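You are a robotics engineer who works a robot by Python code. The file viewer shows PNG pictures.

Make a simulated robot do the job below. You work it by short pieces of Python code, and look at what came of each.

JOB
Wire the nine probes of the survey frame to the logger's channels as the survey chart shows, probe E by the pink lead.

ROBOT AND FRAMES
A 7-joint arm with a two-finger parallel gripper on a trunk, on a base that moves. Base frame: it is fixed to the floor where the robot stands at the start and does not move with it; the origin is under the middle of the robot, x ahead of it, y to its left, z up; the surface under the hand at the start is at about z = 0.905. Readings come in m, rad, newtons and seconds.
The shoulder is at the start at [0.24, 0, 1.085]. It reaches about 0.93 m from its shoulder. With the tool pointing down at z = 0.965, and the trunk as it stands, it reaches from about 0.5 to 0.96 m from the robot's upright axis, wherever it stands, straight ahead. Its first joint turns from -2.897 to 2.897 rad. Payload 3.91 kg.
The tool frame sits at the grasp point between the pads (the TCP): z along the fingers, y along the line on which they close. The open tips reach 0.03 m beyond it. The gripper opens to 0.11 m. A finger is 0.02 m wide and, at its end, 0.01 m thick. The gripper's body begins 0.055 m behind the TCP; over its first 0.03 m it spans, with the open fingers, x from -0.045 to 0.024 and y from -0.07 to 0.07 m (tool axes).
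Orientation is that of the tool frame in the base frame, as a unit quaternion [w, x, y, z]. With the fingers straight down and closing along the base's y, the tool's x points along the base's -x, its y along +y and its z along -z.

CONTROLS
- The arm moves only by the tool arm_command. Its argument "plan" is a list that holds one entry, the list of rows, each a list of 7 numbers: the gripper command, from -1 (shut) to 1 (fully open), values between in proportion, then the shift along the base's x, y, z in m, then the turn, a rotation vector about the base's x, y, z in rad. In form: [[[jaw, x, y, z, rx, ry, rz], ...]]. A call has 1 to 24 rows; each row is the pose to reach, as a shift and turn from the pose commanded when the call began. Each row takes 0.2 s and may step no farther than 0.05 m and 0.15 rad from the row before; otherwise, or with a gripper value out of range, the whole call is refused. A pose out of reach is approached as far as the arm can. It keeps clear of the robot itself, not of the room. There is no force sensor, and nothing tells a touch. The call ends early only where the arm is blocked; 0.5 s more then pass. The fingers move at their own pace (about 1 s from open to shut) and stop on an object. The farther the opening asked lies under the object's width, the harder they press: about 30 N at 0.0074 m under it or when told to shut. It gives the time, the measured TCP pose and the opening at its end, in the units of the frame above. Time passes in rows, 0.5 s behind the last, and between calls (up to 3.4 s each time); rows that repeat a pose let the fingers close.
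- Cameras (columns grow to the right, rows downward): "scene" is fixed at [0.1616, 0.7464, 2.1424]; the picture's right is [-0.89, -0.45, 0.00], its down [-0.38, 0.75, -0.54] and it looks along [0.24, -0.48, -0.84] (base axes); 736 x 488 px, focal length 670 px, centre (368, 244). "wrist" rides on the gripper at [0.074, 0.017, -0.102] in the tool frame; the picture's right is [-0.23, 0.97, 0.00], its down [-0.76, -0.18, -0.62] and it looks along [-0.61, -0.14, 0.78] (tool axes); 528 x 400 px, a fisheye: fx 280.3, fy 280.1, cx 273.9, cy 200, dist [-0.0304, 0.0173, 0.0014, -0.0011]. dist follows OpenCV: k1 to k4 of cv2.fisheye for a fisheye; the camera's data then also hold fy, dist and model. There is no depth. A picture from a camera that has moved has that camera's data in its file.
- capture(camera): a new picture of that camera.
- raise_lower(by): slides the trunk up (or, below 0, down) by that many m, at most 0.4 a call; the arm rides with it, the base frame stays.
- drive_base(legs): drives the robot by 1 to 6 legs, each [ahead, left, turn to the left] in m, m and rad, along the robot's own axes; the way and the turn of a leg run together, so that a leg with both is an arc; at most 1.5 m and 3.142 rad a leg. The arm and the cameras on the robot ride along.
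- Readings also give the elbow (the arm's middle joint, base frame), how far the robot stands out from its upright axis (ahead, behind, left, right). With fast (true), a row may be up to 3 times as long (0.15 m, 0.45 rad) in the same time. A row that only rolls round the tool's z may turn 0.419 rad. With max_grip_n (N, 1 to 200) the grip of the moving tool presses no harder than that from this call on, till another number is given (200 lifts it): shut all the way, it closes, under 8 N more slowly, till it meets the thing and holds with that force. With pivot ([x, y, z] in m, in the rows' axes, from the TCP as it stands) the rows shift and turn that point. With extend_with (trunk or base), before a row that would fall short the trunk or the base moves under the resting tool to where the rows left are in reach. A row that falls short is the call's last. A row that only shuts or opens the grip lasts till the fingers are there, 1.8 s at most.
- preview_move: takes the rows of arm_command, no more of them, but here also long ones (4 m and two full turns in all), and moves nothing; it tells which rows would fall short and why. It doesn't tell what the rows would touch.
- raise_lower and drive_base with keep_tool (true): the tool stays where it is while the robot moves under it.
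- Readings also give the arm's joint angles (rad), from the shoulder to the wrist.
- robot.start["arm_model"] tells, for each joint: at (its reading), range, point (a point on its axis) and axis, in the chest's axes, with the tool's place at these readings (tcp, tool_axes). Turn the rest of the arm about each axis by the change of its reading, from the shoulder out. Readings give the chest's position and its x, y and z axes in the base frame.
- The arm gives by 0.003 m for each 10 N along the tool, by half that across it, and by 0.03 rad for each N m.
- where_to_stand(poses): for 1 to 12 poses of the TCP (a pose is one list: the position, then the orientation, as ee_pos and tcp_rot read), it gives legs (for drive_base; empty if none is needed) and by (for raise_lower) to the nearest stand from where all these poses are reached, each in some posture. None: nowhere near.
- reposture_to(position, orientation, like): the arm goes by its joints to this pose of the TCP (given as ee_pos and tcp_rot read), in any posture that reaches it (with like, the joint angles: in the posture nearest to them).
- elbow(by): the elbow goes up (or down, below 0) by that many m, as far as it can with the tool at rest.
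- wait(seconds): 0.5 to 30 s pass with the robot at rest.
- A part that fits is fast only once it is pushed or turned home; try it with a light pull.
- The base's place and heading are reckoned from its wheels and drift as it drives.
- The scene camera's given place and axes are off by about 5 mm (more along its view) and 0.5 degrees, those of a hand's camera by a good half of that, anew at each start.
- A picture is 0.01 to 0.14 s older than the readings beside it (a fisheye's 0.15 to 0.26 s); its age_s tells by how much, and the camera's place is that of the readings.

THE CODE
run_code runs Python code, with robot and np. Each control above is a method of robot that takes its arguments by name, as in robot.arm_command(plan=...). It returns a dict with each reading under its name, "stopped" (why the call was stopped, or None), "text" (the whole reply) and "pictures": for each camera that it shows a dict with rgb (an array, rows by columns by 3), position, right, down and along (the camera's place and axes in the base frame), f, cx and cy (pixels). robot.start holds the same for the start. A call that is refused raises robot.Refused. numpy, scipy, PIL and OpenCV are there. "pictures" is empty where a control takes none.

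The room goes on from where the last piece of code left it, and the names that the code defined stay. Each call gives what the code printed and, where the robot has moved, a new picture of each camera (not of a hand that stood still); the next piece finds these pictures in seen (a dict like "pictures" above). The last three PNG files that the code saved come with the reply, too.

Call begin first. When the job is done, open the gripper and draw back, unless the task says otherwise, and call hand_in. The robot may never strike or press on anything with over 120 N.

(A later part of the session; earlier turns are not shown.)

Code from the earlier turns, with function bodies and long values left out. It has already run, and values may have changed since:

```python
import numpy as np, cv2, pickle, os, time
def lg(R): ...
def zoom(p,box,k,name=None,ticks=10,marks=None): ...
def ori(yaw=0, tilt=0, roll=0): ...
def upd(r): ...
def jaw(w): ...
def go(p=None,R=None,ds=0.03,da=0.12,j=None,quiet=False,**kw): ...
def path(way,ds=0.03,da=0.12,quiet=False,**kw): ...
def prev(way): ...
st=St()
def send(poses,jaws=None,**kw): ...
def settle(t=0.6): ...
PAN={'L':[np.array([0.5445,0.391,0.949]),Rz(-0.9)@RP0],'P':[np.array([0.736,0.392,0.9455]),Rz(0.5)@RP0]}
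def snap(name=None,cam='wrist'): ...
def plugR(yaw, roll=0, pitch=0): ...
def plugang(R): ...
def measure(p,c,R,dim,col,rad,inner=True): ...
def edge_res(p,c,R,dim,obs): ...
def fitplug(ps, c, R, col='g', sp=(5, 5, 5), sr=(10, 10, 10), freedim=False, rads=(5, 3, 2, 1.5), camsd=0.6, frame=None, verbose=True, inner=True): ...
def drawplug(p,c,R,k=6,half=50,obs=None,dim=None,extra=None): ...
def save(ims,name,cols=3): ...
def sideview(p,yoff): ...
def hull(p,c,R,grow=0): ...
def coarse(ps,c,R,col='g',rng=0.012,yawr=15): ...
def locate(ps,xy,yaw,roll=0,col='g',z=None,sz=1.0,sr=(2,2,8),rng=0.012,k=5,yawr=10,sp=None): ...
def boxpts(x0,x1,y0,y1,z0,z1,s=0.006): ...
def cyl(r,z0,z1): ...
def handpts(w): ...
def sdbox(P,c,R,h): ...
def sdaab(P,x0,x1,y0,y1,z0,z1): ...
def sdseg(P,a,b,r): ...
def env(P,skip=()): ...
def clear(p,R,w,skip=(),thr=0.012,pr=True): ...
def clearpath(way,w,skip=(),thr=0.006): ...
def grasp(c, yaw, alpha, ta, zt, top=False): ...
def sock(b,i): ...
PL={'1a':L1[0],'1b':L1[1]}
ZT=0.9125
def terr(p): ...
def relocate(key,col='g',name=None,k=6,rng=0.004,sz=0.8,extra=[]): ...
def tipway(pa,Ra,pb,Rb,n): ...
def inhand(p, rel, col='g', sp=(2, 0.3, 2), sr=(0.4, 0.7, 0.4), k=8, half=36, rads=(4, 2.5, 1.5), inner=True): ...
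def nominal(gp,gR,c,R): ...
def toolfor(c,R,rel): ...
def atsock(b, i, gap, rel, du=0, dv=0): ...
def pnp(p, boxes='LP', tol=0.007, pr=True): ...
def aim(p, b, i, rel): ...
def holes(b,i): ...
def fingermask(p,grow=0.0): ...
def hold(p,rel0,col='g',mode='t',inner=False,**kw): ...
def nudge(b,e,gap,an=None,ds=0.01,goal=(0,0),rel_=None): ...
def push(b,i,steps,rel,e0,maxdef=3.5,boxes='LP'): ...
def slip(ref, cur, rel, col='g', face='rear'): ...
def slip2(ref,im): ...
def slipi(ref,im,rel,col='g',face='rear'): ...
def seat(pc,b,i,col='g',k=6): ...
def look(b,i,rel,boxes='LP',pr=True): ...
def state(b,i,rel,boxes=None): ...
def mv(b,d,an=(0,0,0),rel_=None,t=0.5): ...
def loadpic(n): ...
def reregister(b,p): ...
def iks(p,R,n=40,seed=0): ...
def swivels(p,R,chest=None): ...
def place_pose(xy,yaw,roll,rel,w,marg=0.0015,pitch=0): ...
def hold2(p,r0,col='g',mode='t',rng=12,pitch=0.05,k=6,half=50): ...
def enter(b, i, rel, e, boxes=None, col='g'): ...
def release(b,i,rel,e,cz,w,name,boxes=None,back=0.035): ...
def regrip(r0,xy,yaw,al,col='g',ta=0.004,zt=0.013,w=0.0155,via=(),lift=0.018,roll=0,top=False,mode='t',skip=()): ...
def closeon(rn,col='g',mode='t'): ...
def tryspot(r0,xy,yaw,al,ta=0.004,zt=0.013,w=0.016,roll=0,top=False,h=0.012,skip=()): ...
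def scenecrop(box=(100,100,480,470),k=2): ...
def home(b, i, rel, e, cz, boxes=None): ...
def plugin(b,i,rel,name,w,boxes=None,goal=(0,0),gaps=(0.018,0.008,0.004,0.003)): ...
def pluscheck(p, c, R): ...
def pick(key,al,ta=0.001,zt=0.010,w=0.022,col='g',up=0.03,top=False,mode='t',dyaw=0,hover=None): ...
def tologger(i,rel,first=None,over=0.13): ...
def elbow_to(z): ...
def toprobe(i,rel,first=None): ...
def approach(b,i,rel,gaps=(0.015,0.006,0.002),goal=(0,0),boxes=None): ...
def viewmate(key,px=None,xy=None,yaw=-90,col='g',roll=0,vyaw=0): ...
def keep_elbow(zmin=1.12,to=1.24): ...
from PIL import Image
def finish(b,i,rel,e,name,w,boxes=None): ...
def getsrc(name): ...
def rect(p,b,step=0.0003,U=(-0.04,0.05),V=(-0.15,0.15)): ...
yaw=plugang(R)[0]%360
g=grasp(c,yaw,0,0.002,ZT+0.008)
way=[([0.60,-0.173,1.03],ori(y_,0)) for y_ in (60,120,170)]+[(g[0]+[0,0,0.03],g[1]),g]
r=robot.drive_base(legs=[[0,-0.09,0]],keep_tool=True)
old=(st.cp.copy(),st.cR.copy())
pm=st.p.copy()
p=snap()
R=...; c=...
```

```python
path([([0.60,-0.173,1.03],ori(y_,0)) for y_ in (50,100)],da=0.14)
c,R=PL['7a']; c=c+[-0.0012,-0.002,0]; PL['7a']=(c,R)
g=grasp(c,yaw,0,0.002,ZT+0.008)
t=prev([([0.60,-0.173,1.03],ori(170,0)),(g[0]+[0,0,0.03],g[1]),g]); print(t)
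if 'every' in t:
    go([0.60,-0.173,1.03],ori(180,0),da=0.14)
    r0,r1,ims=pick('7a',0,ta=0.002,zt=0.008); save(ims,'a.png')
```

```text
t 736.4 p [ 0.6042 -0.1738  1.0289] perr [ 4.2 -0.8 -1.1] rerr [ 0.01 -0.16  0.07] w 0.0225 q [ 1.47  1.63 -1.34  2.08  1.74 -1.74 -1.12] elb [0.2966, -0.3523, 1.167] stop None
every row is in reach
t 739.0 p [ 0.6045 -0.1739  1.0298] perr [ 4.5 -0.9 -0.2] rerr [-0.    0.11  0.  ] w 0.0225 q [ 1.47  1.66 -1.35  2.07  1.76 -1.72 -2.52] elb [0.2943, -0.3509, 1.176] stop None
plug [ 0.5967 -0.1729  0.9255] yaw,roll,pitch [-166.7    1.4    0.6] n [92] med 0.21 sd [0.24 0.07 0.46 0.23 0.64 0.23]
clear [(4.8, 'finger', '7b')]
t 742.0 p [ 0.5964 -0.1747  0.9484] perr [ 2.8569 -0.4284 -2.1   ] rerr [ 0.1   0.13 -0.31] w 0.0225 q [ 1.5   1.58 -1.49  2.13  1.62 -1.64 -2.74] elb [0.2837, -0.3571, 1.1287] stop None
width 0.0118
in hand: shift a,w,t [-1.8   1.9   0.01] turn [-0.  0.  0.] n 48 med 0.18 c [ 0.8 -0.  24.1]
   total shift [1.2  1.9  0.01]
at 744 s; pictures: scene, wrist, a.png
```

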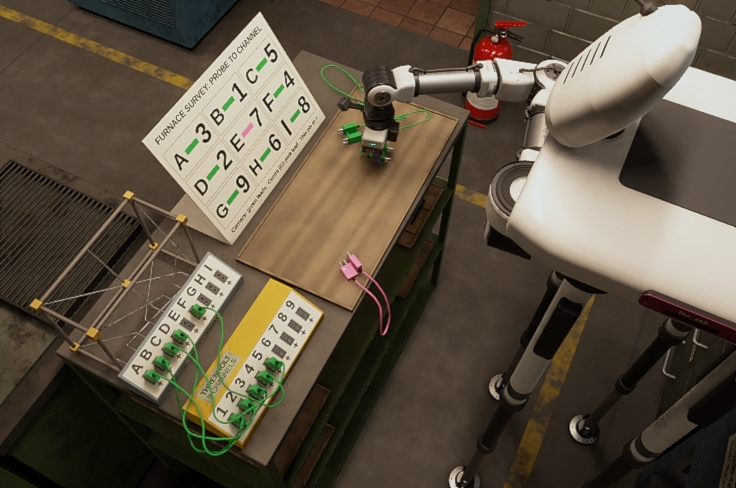

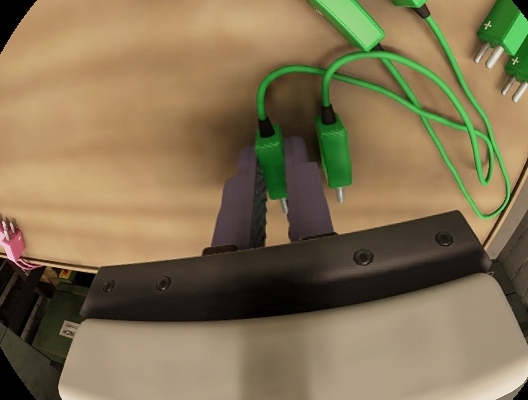

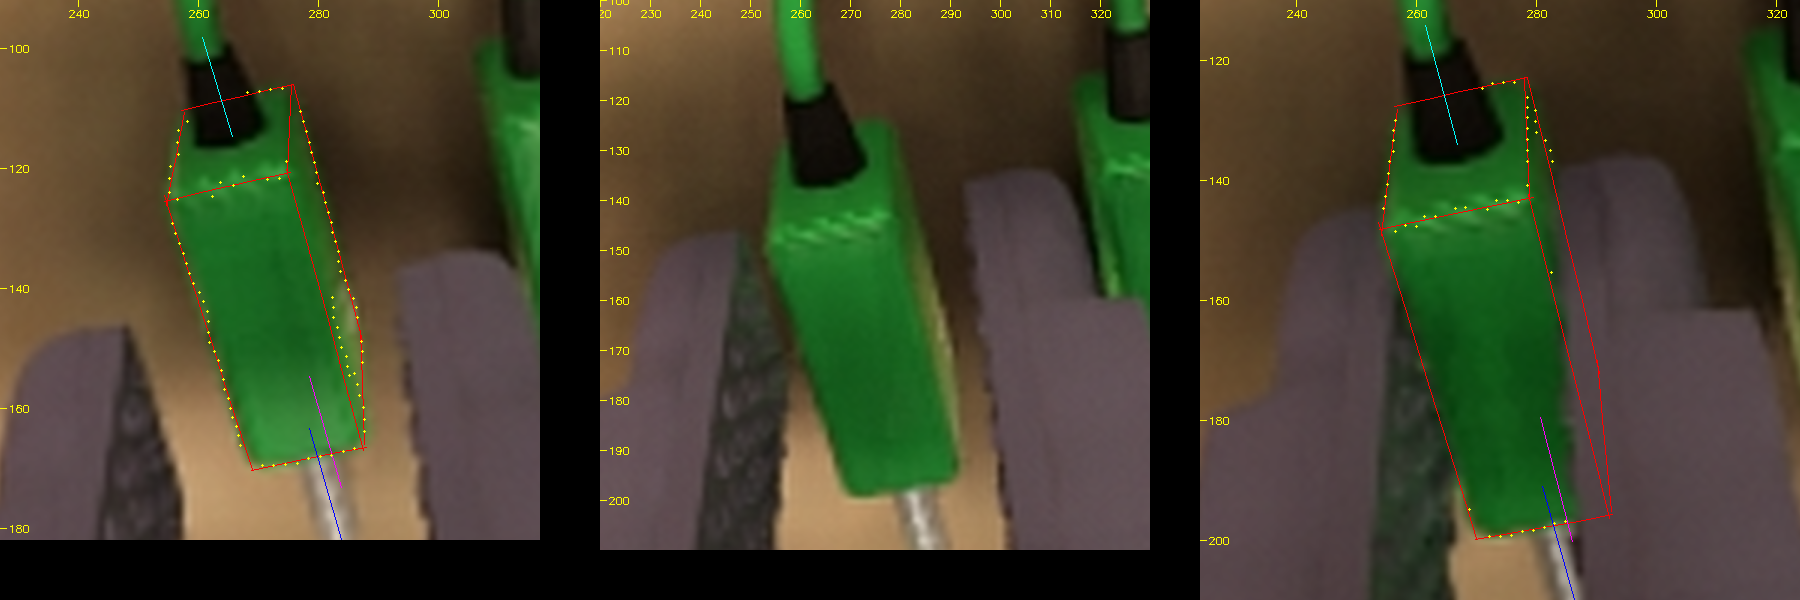

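```python
PL.pop('7a'); keep_elbow(1.2,1.22)
def at(xy,yaw,dz,r): return toolfor(np.array([xy[0],xy[1],ZT+0.012+dz]),plugR(yaw,0),r)
way=[(st.cp+[0,0,0.008],st.cR),at([0.60,-0.14],160,0.01,r1),at([0.61,-0.09],110,0.012,r1)]
path(way,ds=0.01,da=0.1); settle()
for xy,yw in (([0.60,-0.07],35),([0.62,-0.05],35),([0.64,-0.03],30),([0.66,0.0],20),([0.68,0.03],0)): tryspot(r1,xy,yw,55)
```

```text
elbow [0.2823, -0.3422, 1.2236] None q [ 1.5   1.86 -1.64  2.13  1.78 -1.36 -2.78]
t 748.9 p [ 0.6126 -0.0897  0.9593] perr [ 2.8839 -0.4477 -1.3041] rerr [ 0.22 -0.29 -0.2 ] w 0.0118 q [ 1.32  1.89 -1.63  2.17  1.81 -1.34 -1.1 ] elb [0.3439, -0.3237, 1.2361] stop None
[0.6, -0.07] 35 55 every row is in reach clear [(4.0, 'cam', 'rim'), (4.8, 'finger', 'tray'), (10.0, 'cam', 'tray'), (10.8, 'finger', 'table')]
[0.62, -0.05] 35 55 every row is in reach clear [(2.9, 'cam', 'rim'), (4.8, 'finger', 'tray'), (8.9, 'cam', 'tray'), (10.8, 'finger', 'table')]
[0.64, -0.03] 30 55 every row is in reach clear [(4.8, 'finger', 'tray'), (5.1, 'cam', 'rim'), (8.9, 'cam', 'tray'), (10.8, 'finger', 'table')]
[0.66, 0.0] 20 55 every row is in reach clear [(4.8, 'finger', 'tray'), (8.9, 'cam', 'tray'), (10.8, 'finger', 'table'), (11.0, 'cam', 'rim')]
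[0.68, 0.03] 0 55 every row is in reach clear [(4.8, 'finger', 'tray'), (8.9, 'cam', 'tray'), (10.8, 'finger', 'table')]
at 749 s; pictures: scene, wrist
```

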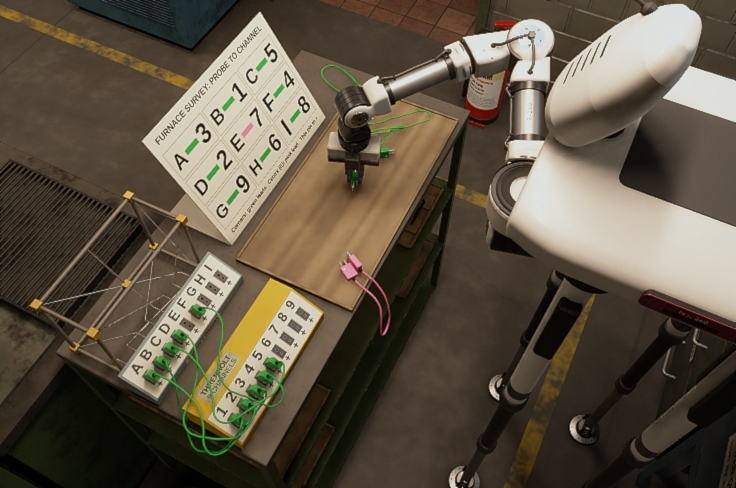

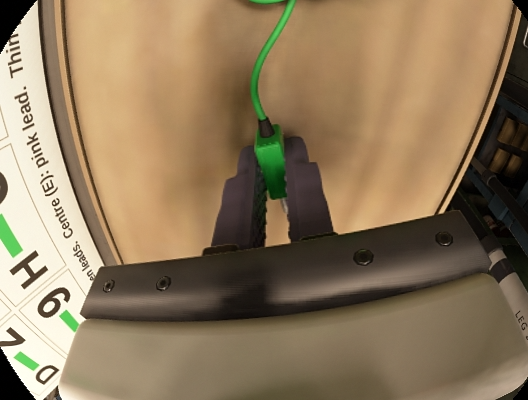

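```python
path([at([0.64,-0.03],65,0.014,r1),at([0.672,0.02],20,0.014,r1)],ds=0.01,da=0.1,quiet=True)
rn,ims=regrip(r1,[0.672,0.02],20,54,lift=0.0)
rel,im=closeon(rn)
save(ims+[im],'a.png'); print(st.r['elbow'])
```

```text
clear [(4.9, 'finger', 'tray'), (10.9, 'finger', 'table'), (12.0, 'cam', 'tray')]
t 758.7 p [0.6564 0.0137 0.9425] perr [ 3.448   0.6329 -0.6336] rerr [ 0.02  0.2  -0.33] w 0.0151 q [ 1.42  1.56 -1.79  2.53  0.55 -0.88  1.14] elb [0.3172, -0.3515, 1.1122] stop None
width 0.0119
in hand: shift a,w,t [-3.89  1.45  0.16] turn [-0.    0.    0.02] n 41 med 0.25 c [ 1.3 -0.2 27.4]
   total shift [1.11 1.45 0.16]
[0.3178, -0.3485, 1.1111]
at 761 s; pictures: scene, wrist, a.png
```

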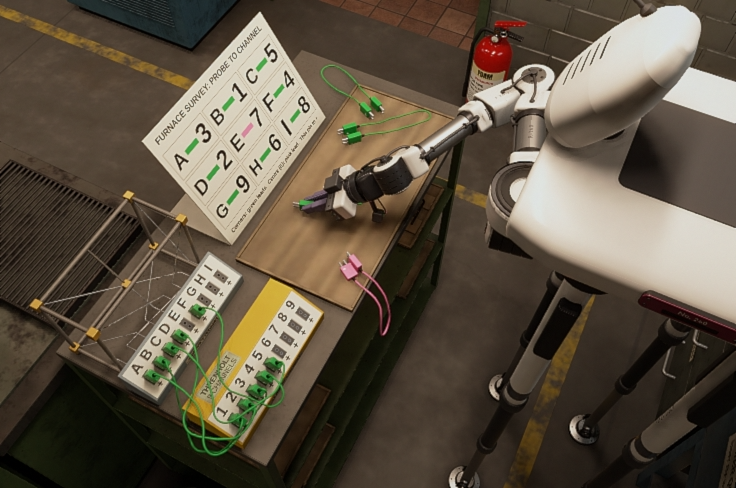

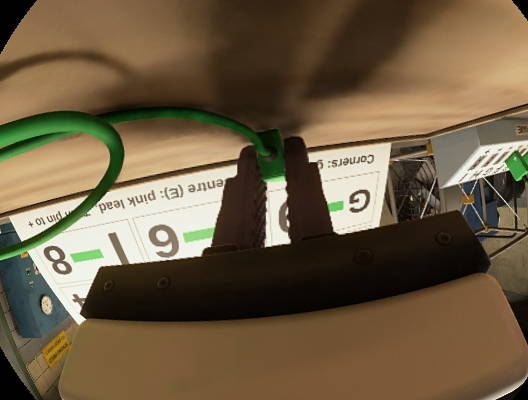

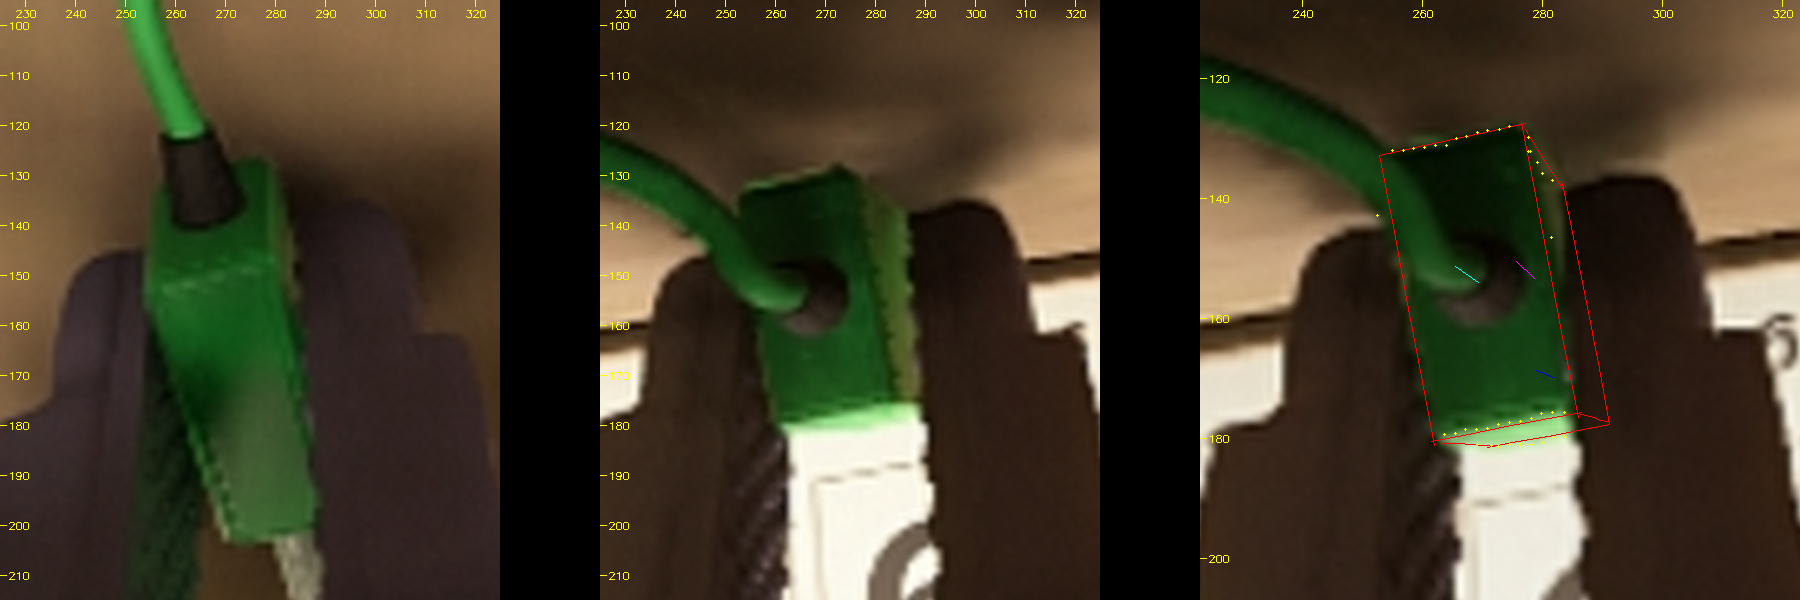

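```python
go(st.cp+[0.0,0.005,0.03],ds=0.012,quiet=True)
way=[([0.665,0.07,1.01],ori(15,15))]
clearpath(way,0.012); path(way,ds=0.014,quiet=True); keep_elbow(1.2,1.25); settle()
s=robot.capture(camera='scene')['pictures']['scene']; Image.fromarray(zoom(s,(260,80,460,260),5)).save('a.png')
```

```text
path clear {}
at 764 s; pictures: scene, wrist, a.png
```

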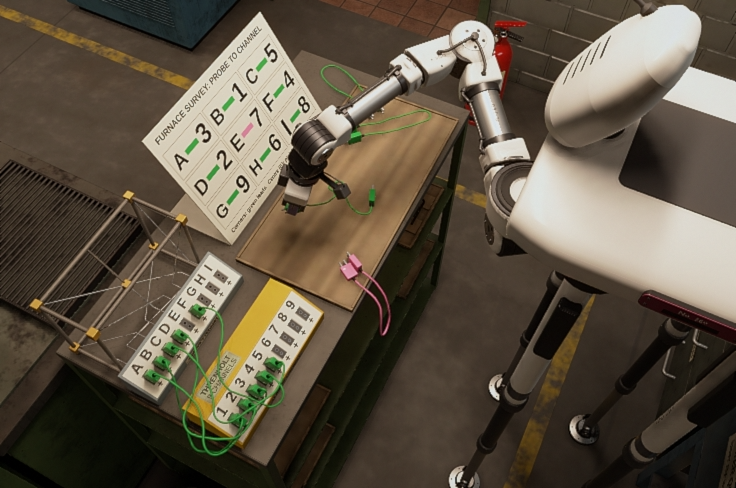

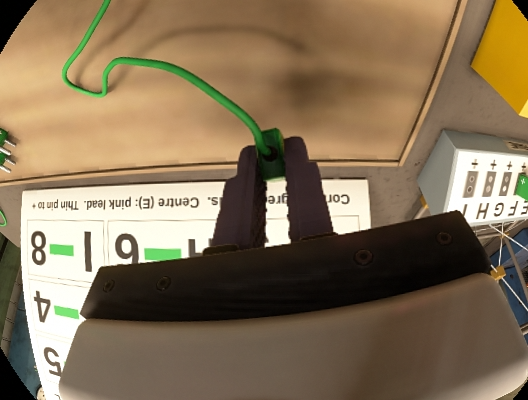

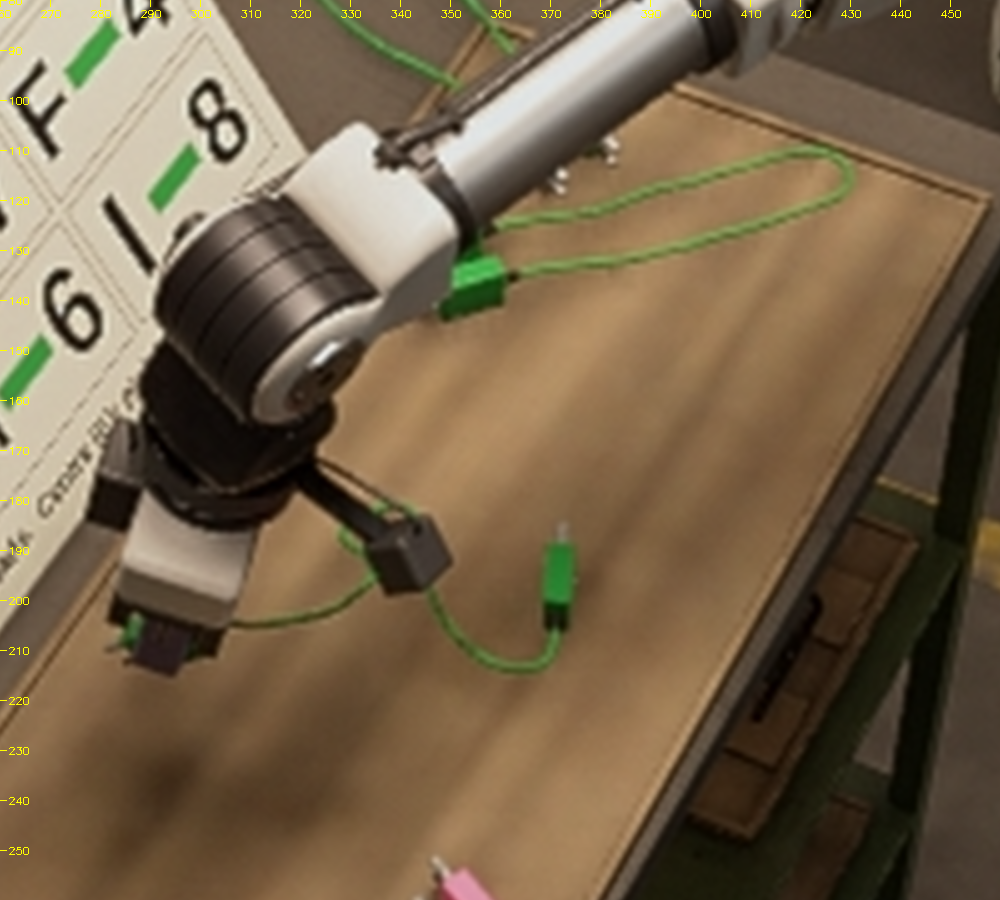

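```python
PL.pop('7b')
pc,e,an=toprobe(7,rel,first=([0.67,0.14,1.06],ori(5,5)))
```

```text
path clear {}
clear [(7.3, 'finger', 'probe')]
t 769.5 p [0.7004 0.2999 1.0433] perr [ 2.2216 -0.9571 -2.1274] rerr [-0.09 -0.16 -0.49] w 0.0119 q [ 0.18  1.83 -1.55  1.42  1.92 -1.66  1.25] elb [0.5723, -0.0253, 1.2184] stop None
pnp n 10 med 0.15 max 0.35 corr [-1.07  3.87 -0.54 -0.04 -0.04  0.  ] sd [0.42 0.29 0.57]
pins at u,v,n [ 0.26  1.74 42.53] turn [-0.3  -0.31 -0.29]
at 770 s; pictures: scene, wrist
```

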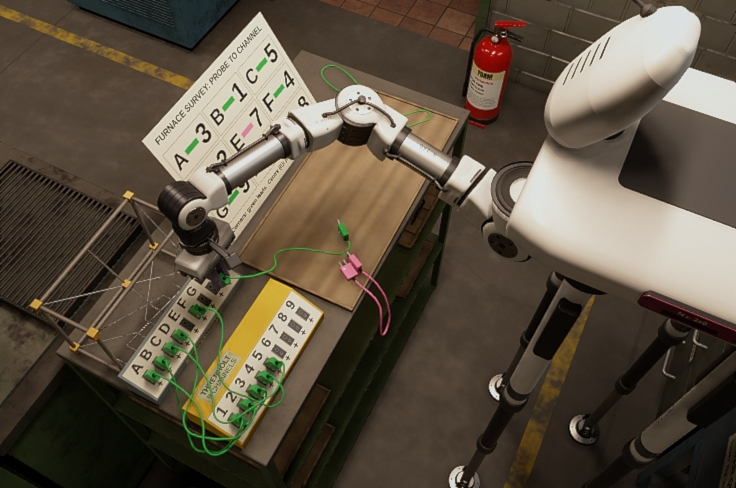

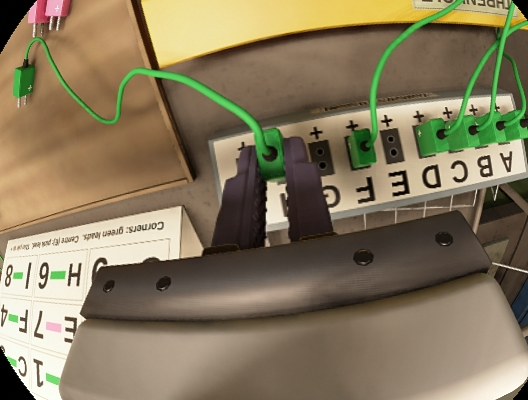

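```python
d=np.array([0.0008,-0.003,0])
for b in 'LP': PAN[b][0]=PAN[b][0]+d
for k in list(PL):
    if k in 'ABCDEFGHI' or k.startswith('ch') or k in('pa','pb'): PL[k]=(PL[k][0]+d,PL[k][1])
ok,ims=plugin('P',7,rel,'H',0.0165,gaps=(0.02,0.012,0.007,0.003)); print(ok); save(ims,'a.png')
```

```text
pins at u,v,n [ 0.26  1.75 42.58] turn [-0.32 -0.32 -0.28]
pins at u,v,n [ 0.79 -0.62 19.66] turn [-0.22  0.18  0.29]
pins at u,v,n [ 0.29 -0.51 13.51] turn [-0.3   0.22  0.28]
pins at u,v,n [ 0.44 -0.22  7.48] turn [-0.25  0.13  0.26]
pnp n 8 med 0.12 max 1.03 corr [-0.52 -0.59 -1.32 -0.04 -0.03  0.04] sd [0.25 0.23 0.3 ]
pins at u,v,n [ 0.08 -0.27  2.16] turn [-0.18  0.1   0.24]
cmd -0.6 at [ 0.17  0.28 -0.44] turn [-0.28  0.23  0.28] lag 0.12 w 0.0119 meas n -1.6
cmd -3.3 at [-0.26 -0.3  -3.  ] turn [-0.24  0.4   0.31] lag 0.28 w 0.0119 meas n -1.5
cmd -6.0 at [-0.32 -0.35 -4.62] turn [-0.17  0.36  0.27] lag 1.38 w 0.0119 meas n -1.5
cmd -8.5 at [-0.32 -0.35 -7.18] turn [-0.19  0.37  0.27] lag 1.32 w 0.0119 meas n -0.8
cmd -11.0 at [-0.3  -0.35 -8.8 ] turn [-0.23  0.45  0.28] lag 2.20 w 0.0119 meas n 0.5
cmd -13.5 at [-0.32 -0.37 -9.67] turn [-0.23  0.62  0.3 ] lag 3.83 w 0.0119 meas n 2.3
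cmd -16.0 at [ -0.26  -0.34 -10.95] turn [-0.2   0.73  0.28] lag 5.05 w 0.0119 meas n 1.9
cmd -18.0 at [ -0.29  -0.35 -13.94] turn [-0.13  0.84  0.26] lag 4.06 w 0.0119 meas n 0.3
cmd -20.5 at [ -0.26  -0.33 -14.9 ] turn [-0.12  0.81  0.33] lag 5.60 w 0.0119 meas n 2.8
cmd -22.5 at [ -0.29  -0.31 -14.91] turn [-0.1   0.83  0.32] lag 7.59 w 0.0119 meas n 4.8
cmd -13.6 at [ -0.21  -0.34 -14.86] turn [-0.19  0.37  0.19] lag -1.25 w 0.0119 meas n -3.9
cmd -14.9 at [ -0.19  -0.34 -14.79] turn [-0.21  0.44  0.27] lag 0.12 w 0.0119 meas n -2.6
open 0.0171
pnp n 10 med 0.09 max 0.35 corr [-1.24  0.67 -1.27 -0.04 -0.02  0.04] sd [0.37 0.3  0.35]
seat P 7 out by mm 0.99 n 70
True
at 792 s; pictures: scene, wrist, a.png
```

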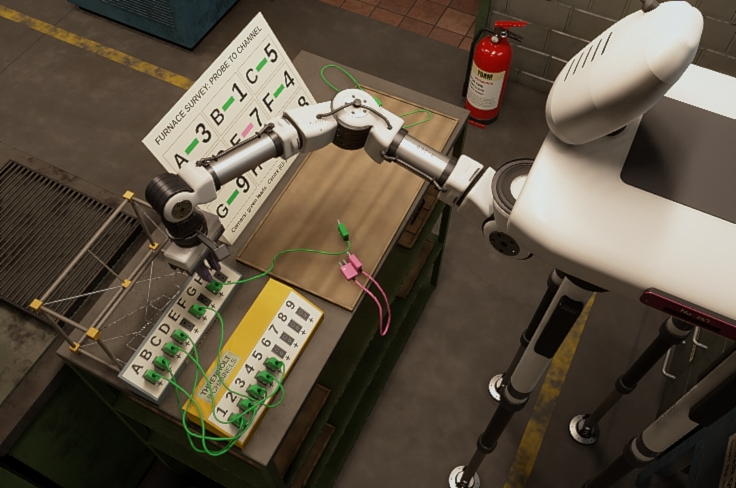

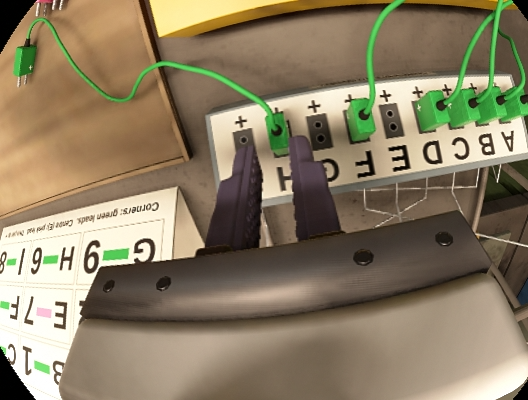

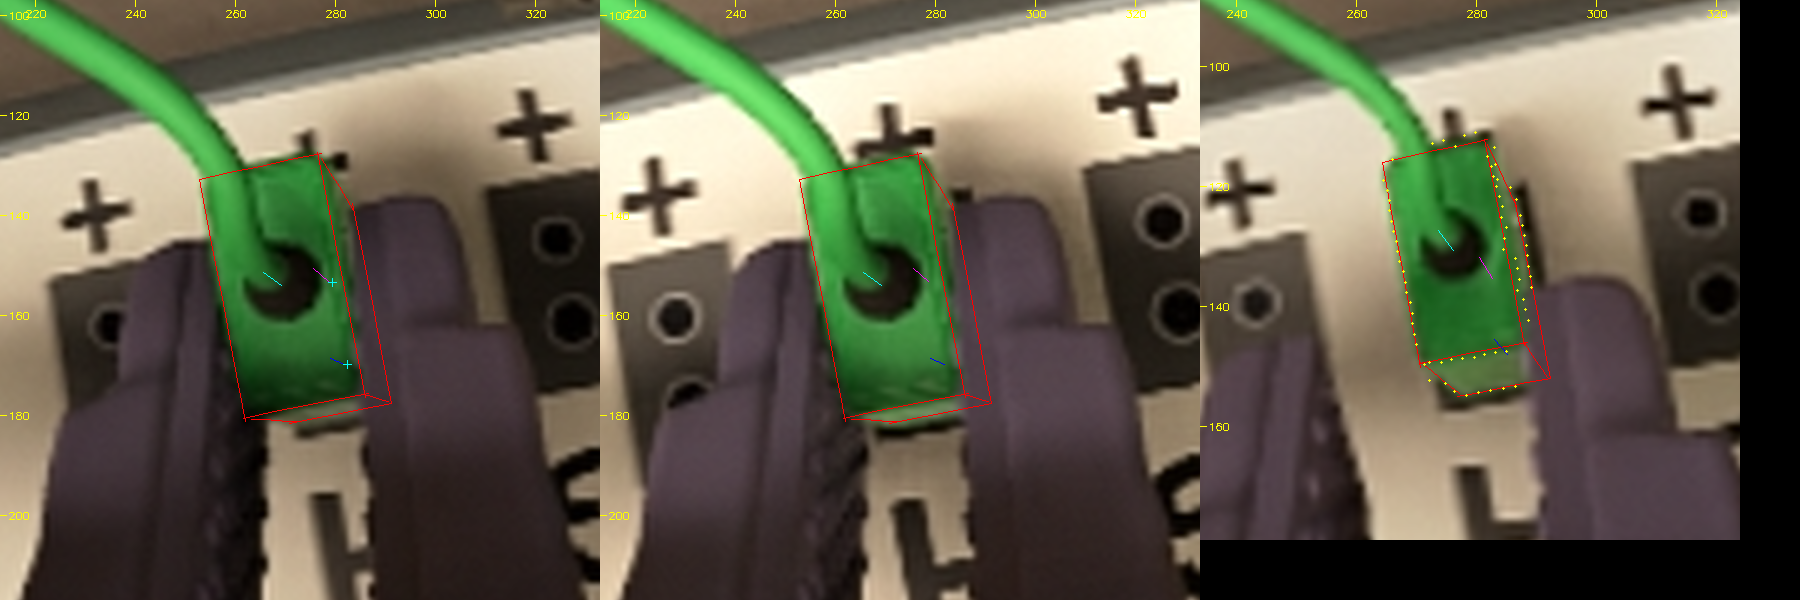

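```python
path([(st.cp+[-0.01,0,0.05],st.cR),([0.63,0.18,1.09],ori(0,0))],ds=0.03,quiet=True)
im=viewmate('7b',px=[343,231],yaw=-42,vyaw=-10)
save(im,'a.png')
```

```text
plug [0.5711 0.0447 0.9257] yaw,roll,pitch [-38.6  -1.1  -0.4] n [96] med 0.14 sd [0.39 0.12 0.63 0.3  0.73 0.27]
plus: thin side 57 thick side 40 (view 11 deg) OK
at 796 s; pictures: scene, wrist, a.png
```

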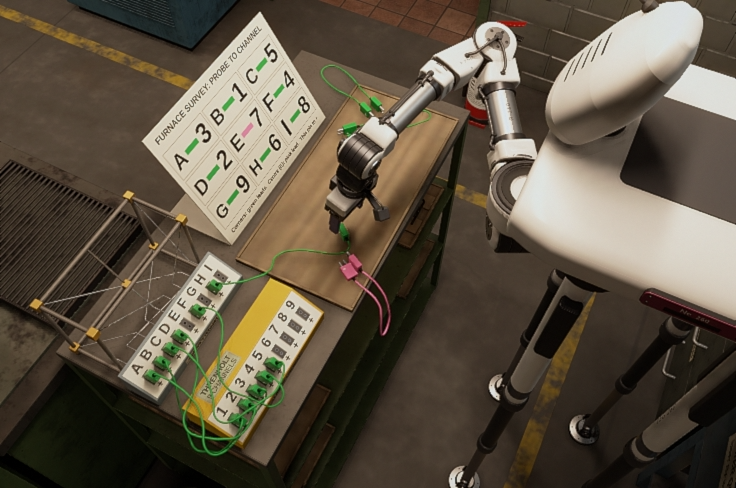

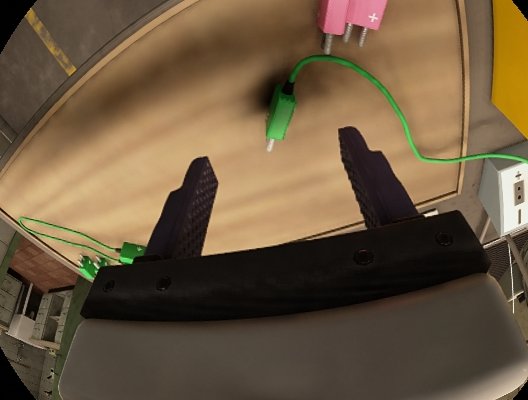

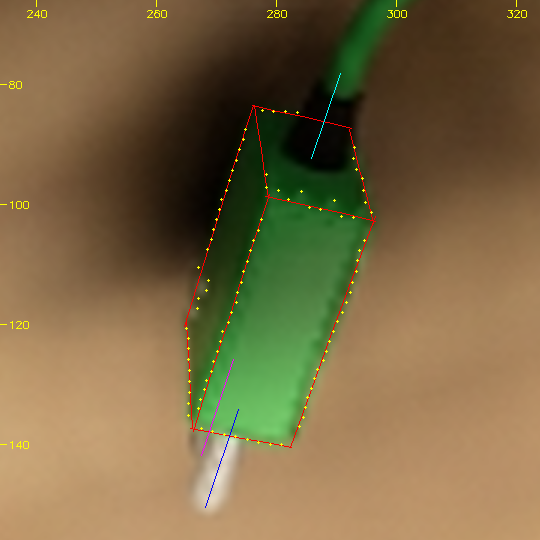

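```python
keep_elbow(1.2,1.25)
c,R=PL['7b']; g=grasp(c,plugang(R)[0],28,0.001,ZT+0.010); t=prev([(g[0]+[0,0,0.05],g[1]),g]); print(t); clear(*g,0.022,skip=['7b'],thr=0.03)
assert 'every' in t
r0,r1,ims=pick('7b',28,w=0.022)
go(st.cp+[0,0,0.03],ds=0.012,quiet=True); settle()
rel,im=hold2(snap(),r0,rng=5); save(ims+[im],'a.png',cols=2); PL.pop('7b'); print(st.q)
```

```text
every row is in reach
clear [(5.3, 'finger', 'tray'), (11.3, 'finger', 'table')]
plug [0.5688 0.0451 0.9255] yaw,roll,pitch [-39.1   0.6  -0.5] n [125] med 0.21 sd [0.49 0.07 0.39 0.24 0.44 0.2 ]
clear [(5.3, 'finger', 'tray')]
t 799.9 p [0.5605 0.0536 0.9471] perr [ 3.0439 -0.9718 -1.8884] rerr [ 0.09  0.07 -0.28] w 0.0215 q [ 0.83  1.86 -1.66  2.53  1.33 -1.64  2.4 ] elb [0.4849, -0.2309, 1.2257] stop None
width 0.012
in hand: shift a,w,t [-2.18  1.83 -0.13] turn [ 0.01 -0.01  0.01] n 49 med 0.24 c [-1.6  0.1 26.5]
   total shift [ 0.82  1.83 -0.13]
in hand: shift a,w,t [-3.08  1.83  0.02] turn [ 0.01 -0.    0.01] n 44 med 0.18 c [-1.7 -0.  26.6]
   total shift [0.92 1.83 0.02]
[ 0.86   1.897 -1.56   2.527  1.422 -1.656  2.358]
at 804 s; pictures: scene, wrist, a.png
```

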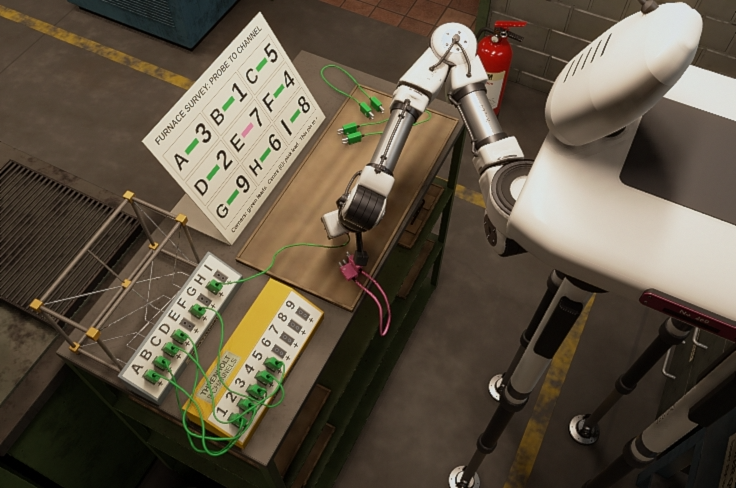

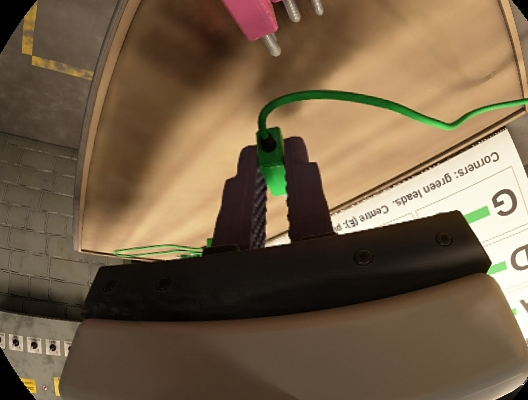

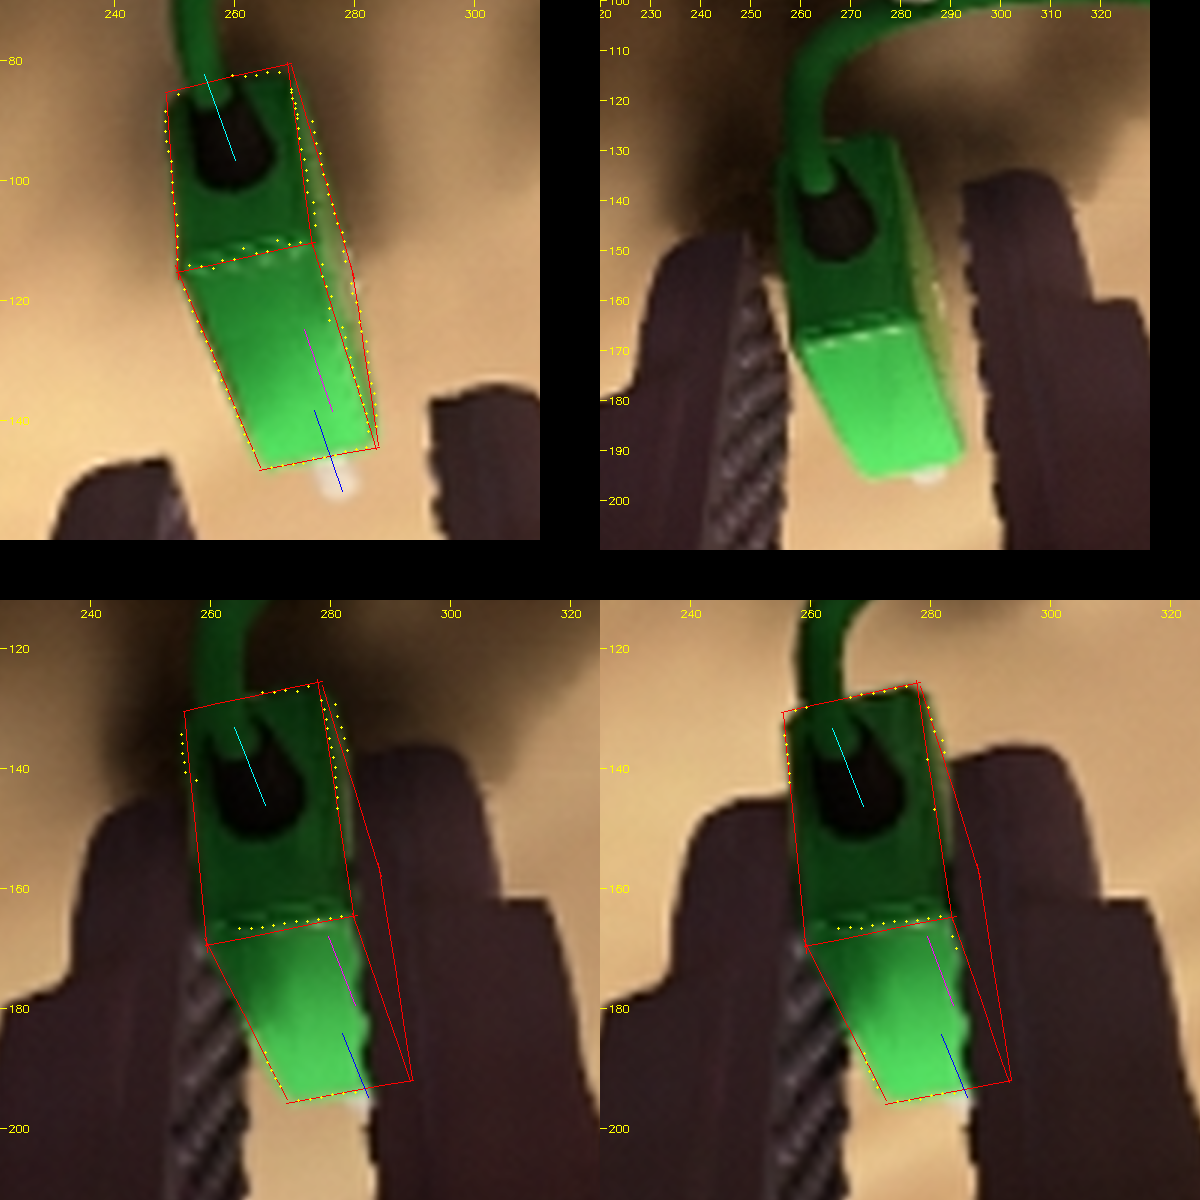

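```python
st.cp=st.cp+[0.0005,0,-0.002]
pc,e,an=tologger(5,rel,first=([0.585,0.13,1.08],ori(-50,10)),over=0.22)
```

```text
path clear {}
clear [(5.3, 'finger', 'ch5'), (7.2, 'finger', 'logger')]
t 813.7 p [0.5206 0.3546 1.0472] perr [ 4.8898 -1.2005  0.9033] rerr [0.13 0.12 0.01] w 0.012 q [ 0.08  1.56 -1.32  1.64  2.15 -1.78  1.7 ] elb [0.5865, 0.007, 1.1323] stop None
pnp n 3 med 0.06 max 0.07 corr [-0.11 -0.04 -0.63 -0.01 -0.01  0.08] sd [0.35 0.57 0.43]
pins at u,v,n [ 4.72 -1.37 47.96] turn [-0.35 -0.16  0.2 ]
at 814 s; pictures: scene, wrist
```

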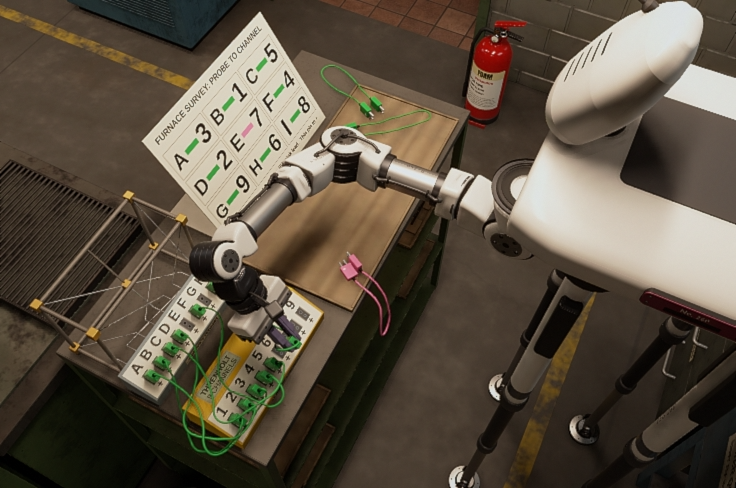

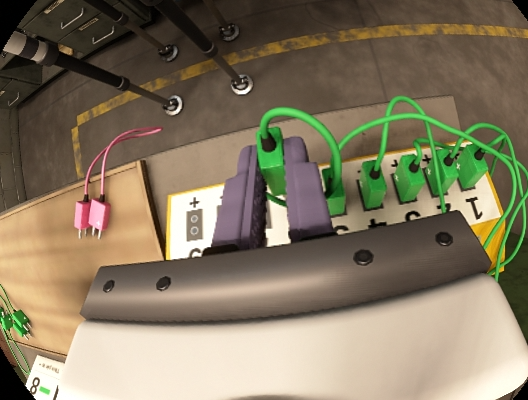

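```python
s=robot.capture(camera='scene')['pictures']['scene']; Image.fromarray(zoom(s,(170,250,340,420),6)).save('a.png')
Image.fromarray(zoom(snap(),(190,90,390,270),5)).save('b.png')
```

```text
at 814 s; pictures: a.png, b.png
```

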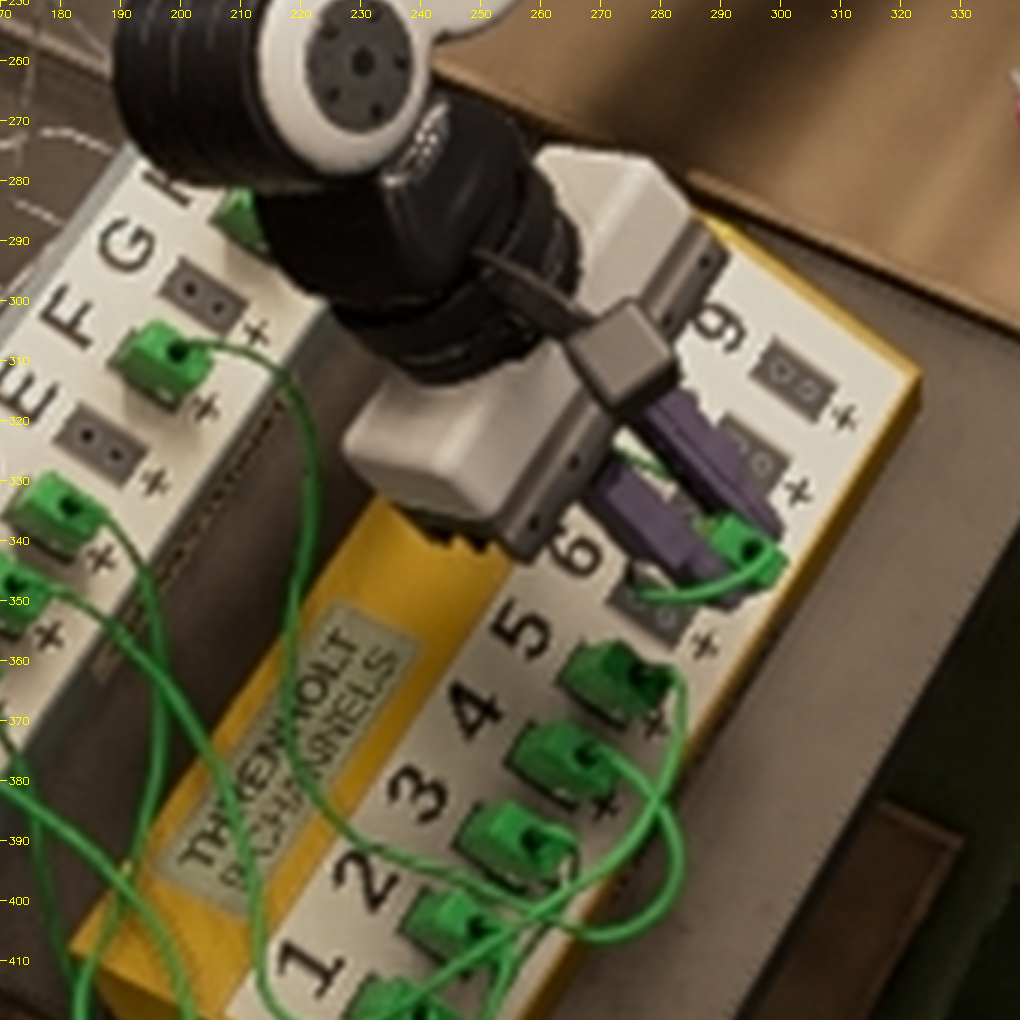

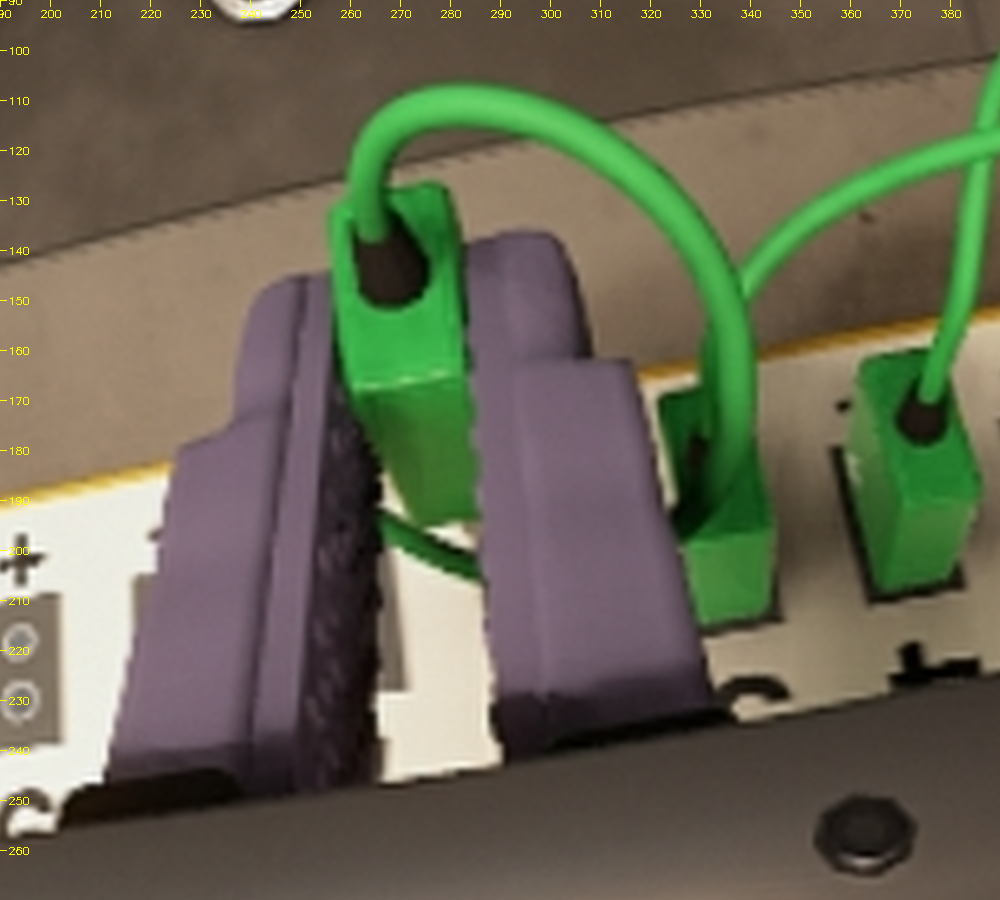

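```python
keep_elbow(1.2,1.24)
SH,RH=sock('P',7); endH=SH-RH[:,0]*0.042
def span(P,R): c=P+R@rel[0]; return np.linalg.norm(c-(R@rel[1])[:,0]*0.026-endH)
tgt=(np.array([0.50,0.55,1.09]),ori(-35,-15)); print(span(*tgt),span(st.cp,st.cR))
way=[(st.cp+[0,0.03,0.04],st.cR),tgt]; print(prev(way)); clearpath(way,0.012)
path(way,ds=0.02); settle()
s=robot.capture(camera='scene')['pictures']['scene']; Image.fromarray(zoom(s,(150,250,370,470),4)).save('a.png')
```

```text
elbow [0.5723, -0.0034, 1.2406] None q [ 0.1   1.89 -1.63  1.63  2.44 -1.54  1.48]
0.3650829583146002 0.23646536149222563
every row is in reach
path clear {}
t 818.3 p [0.5049 0.5476 1.091 ] perr [ 4.9 -2.4  1. ] rerr [-0.53  0.27 -0.77] w 0.0119 q [-0.39  1.92 -1.61  1.22  2.12 -1.5   2.23] elb [0.5282, 0.1602, 1.2445] stop None
at 819 s; pictures: scene, wrist, a.png
```

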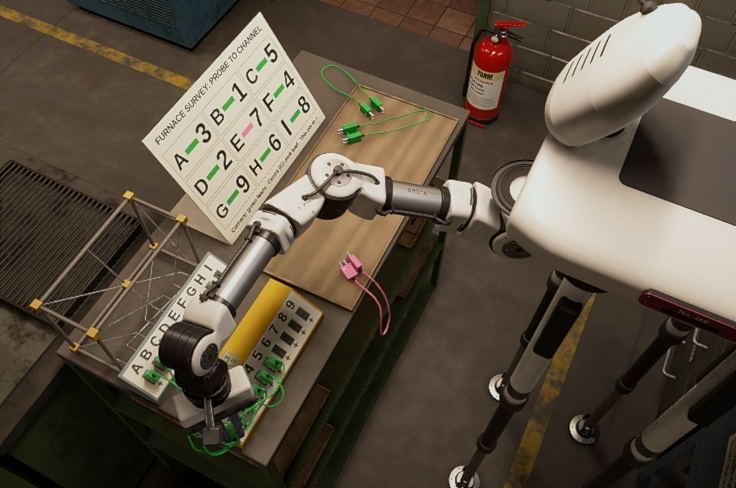

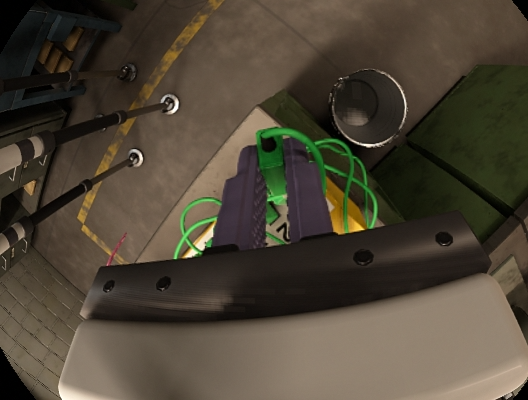

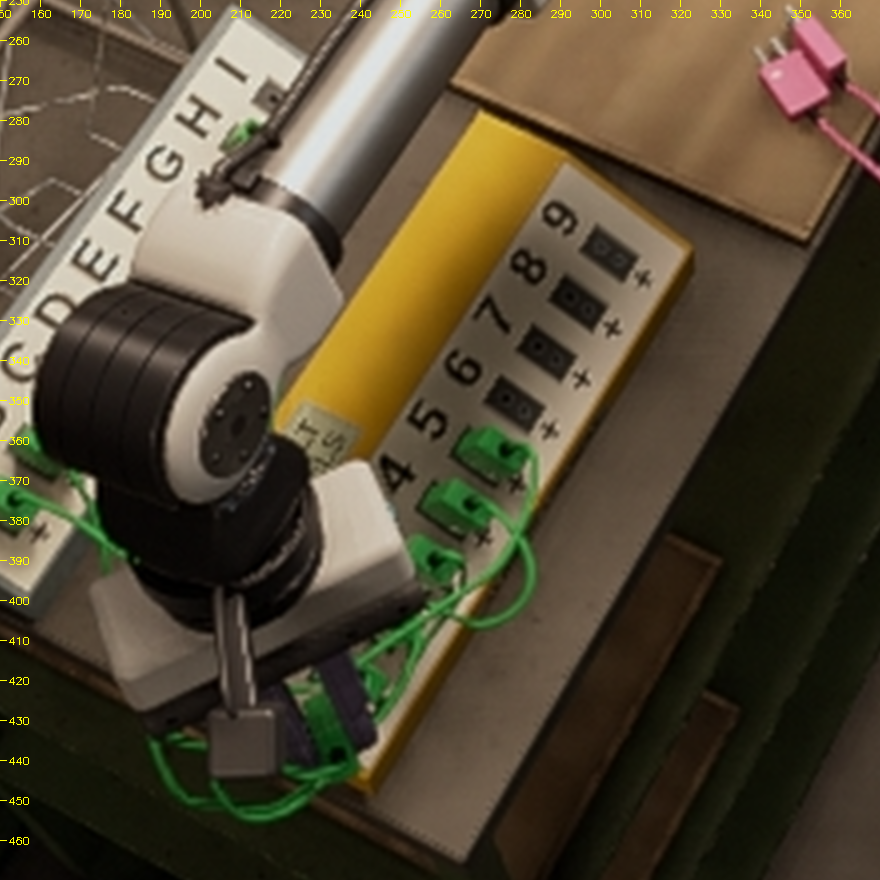

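```python
pre=atsock('L',5,0.05,rel); print(pre[0])
way=[([0.535,0.50,1.075],ori(-20,-25)),(pre[0]+[0.0,0.07,0.02],pre[1]),(pre[0]+[-0.01,0.0,0.0],pre[1])]
print(prev(way)); clearpath(way,0.012,thr=0.02)
path(way,ds=0.015); settle(); pc,e,an=look('L',5,rel,'L')
s=robot.capture(camera='scene')['pictures']['scene']; Image.fromarray(zoom(s,(170,250,340,420),5)).save('a.png')
```

```text
[0.5157 0.3558 1.0463]
every row is in reach
path clear {}
t 822.6 p [0.5086 0.3535 1.0474] perr [ 2.8898 -2.3005  1.1033] rerr [-0.26  0.38 -0.12] w 0.012 q [ 0.1   1.68 -1.44  1.67  2.26 -1.66  1.65] elb [0.5859, -0.0041, 1.1763] stop None
pnp n 2 med 0.03 max 0.05 corr [-0.31  0.08  0.24 -0.01 -0.    0.06] sd [0.38 0.59 0.47]
pins at u,v,n [-5.91 -2.89 54.34] turn [-0.42  0.3   0.17]
at 823 s; pictures: scene, wrist, a.png
```

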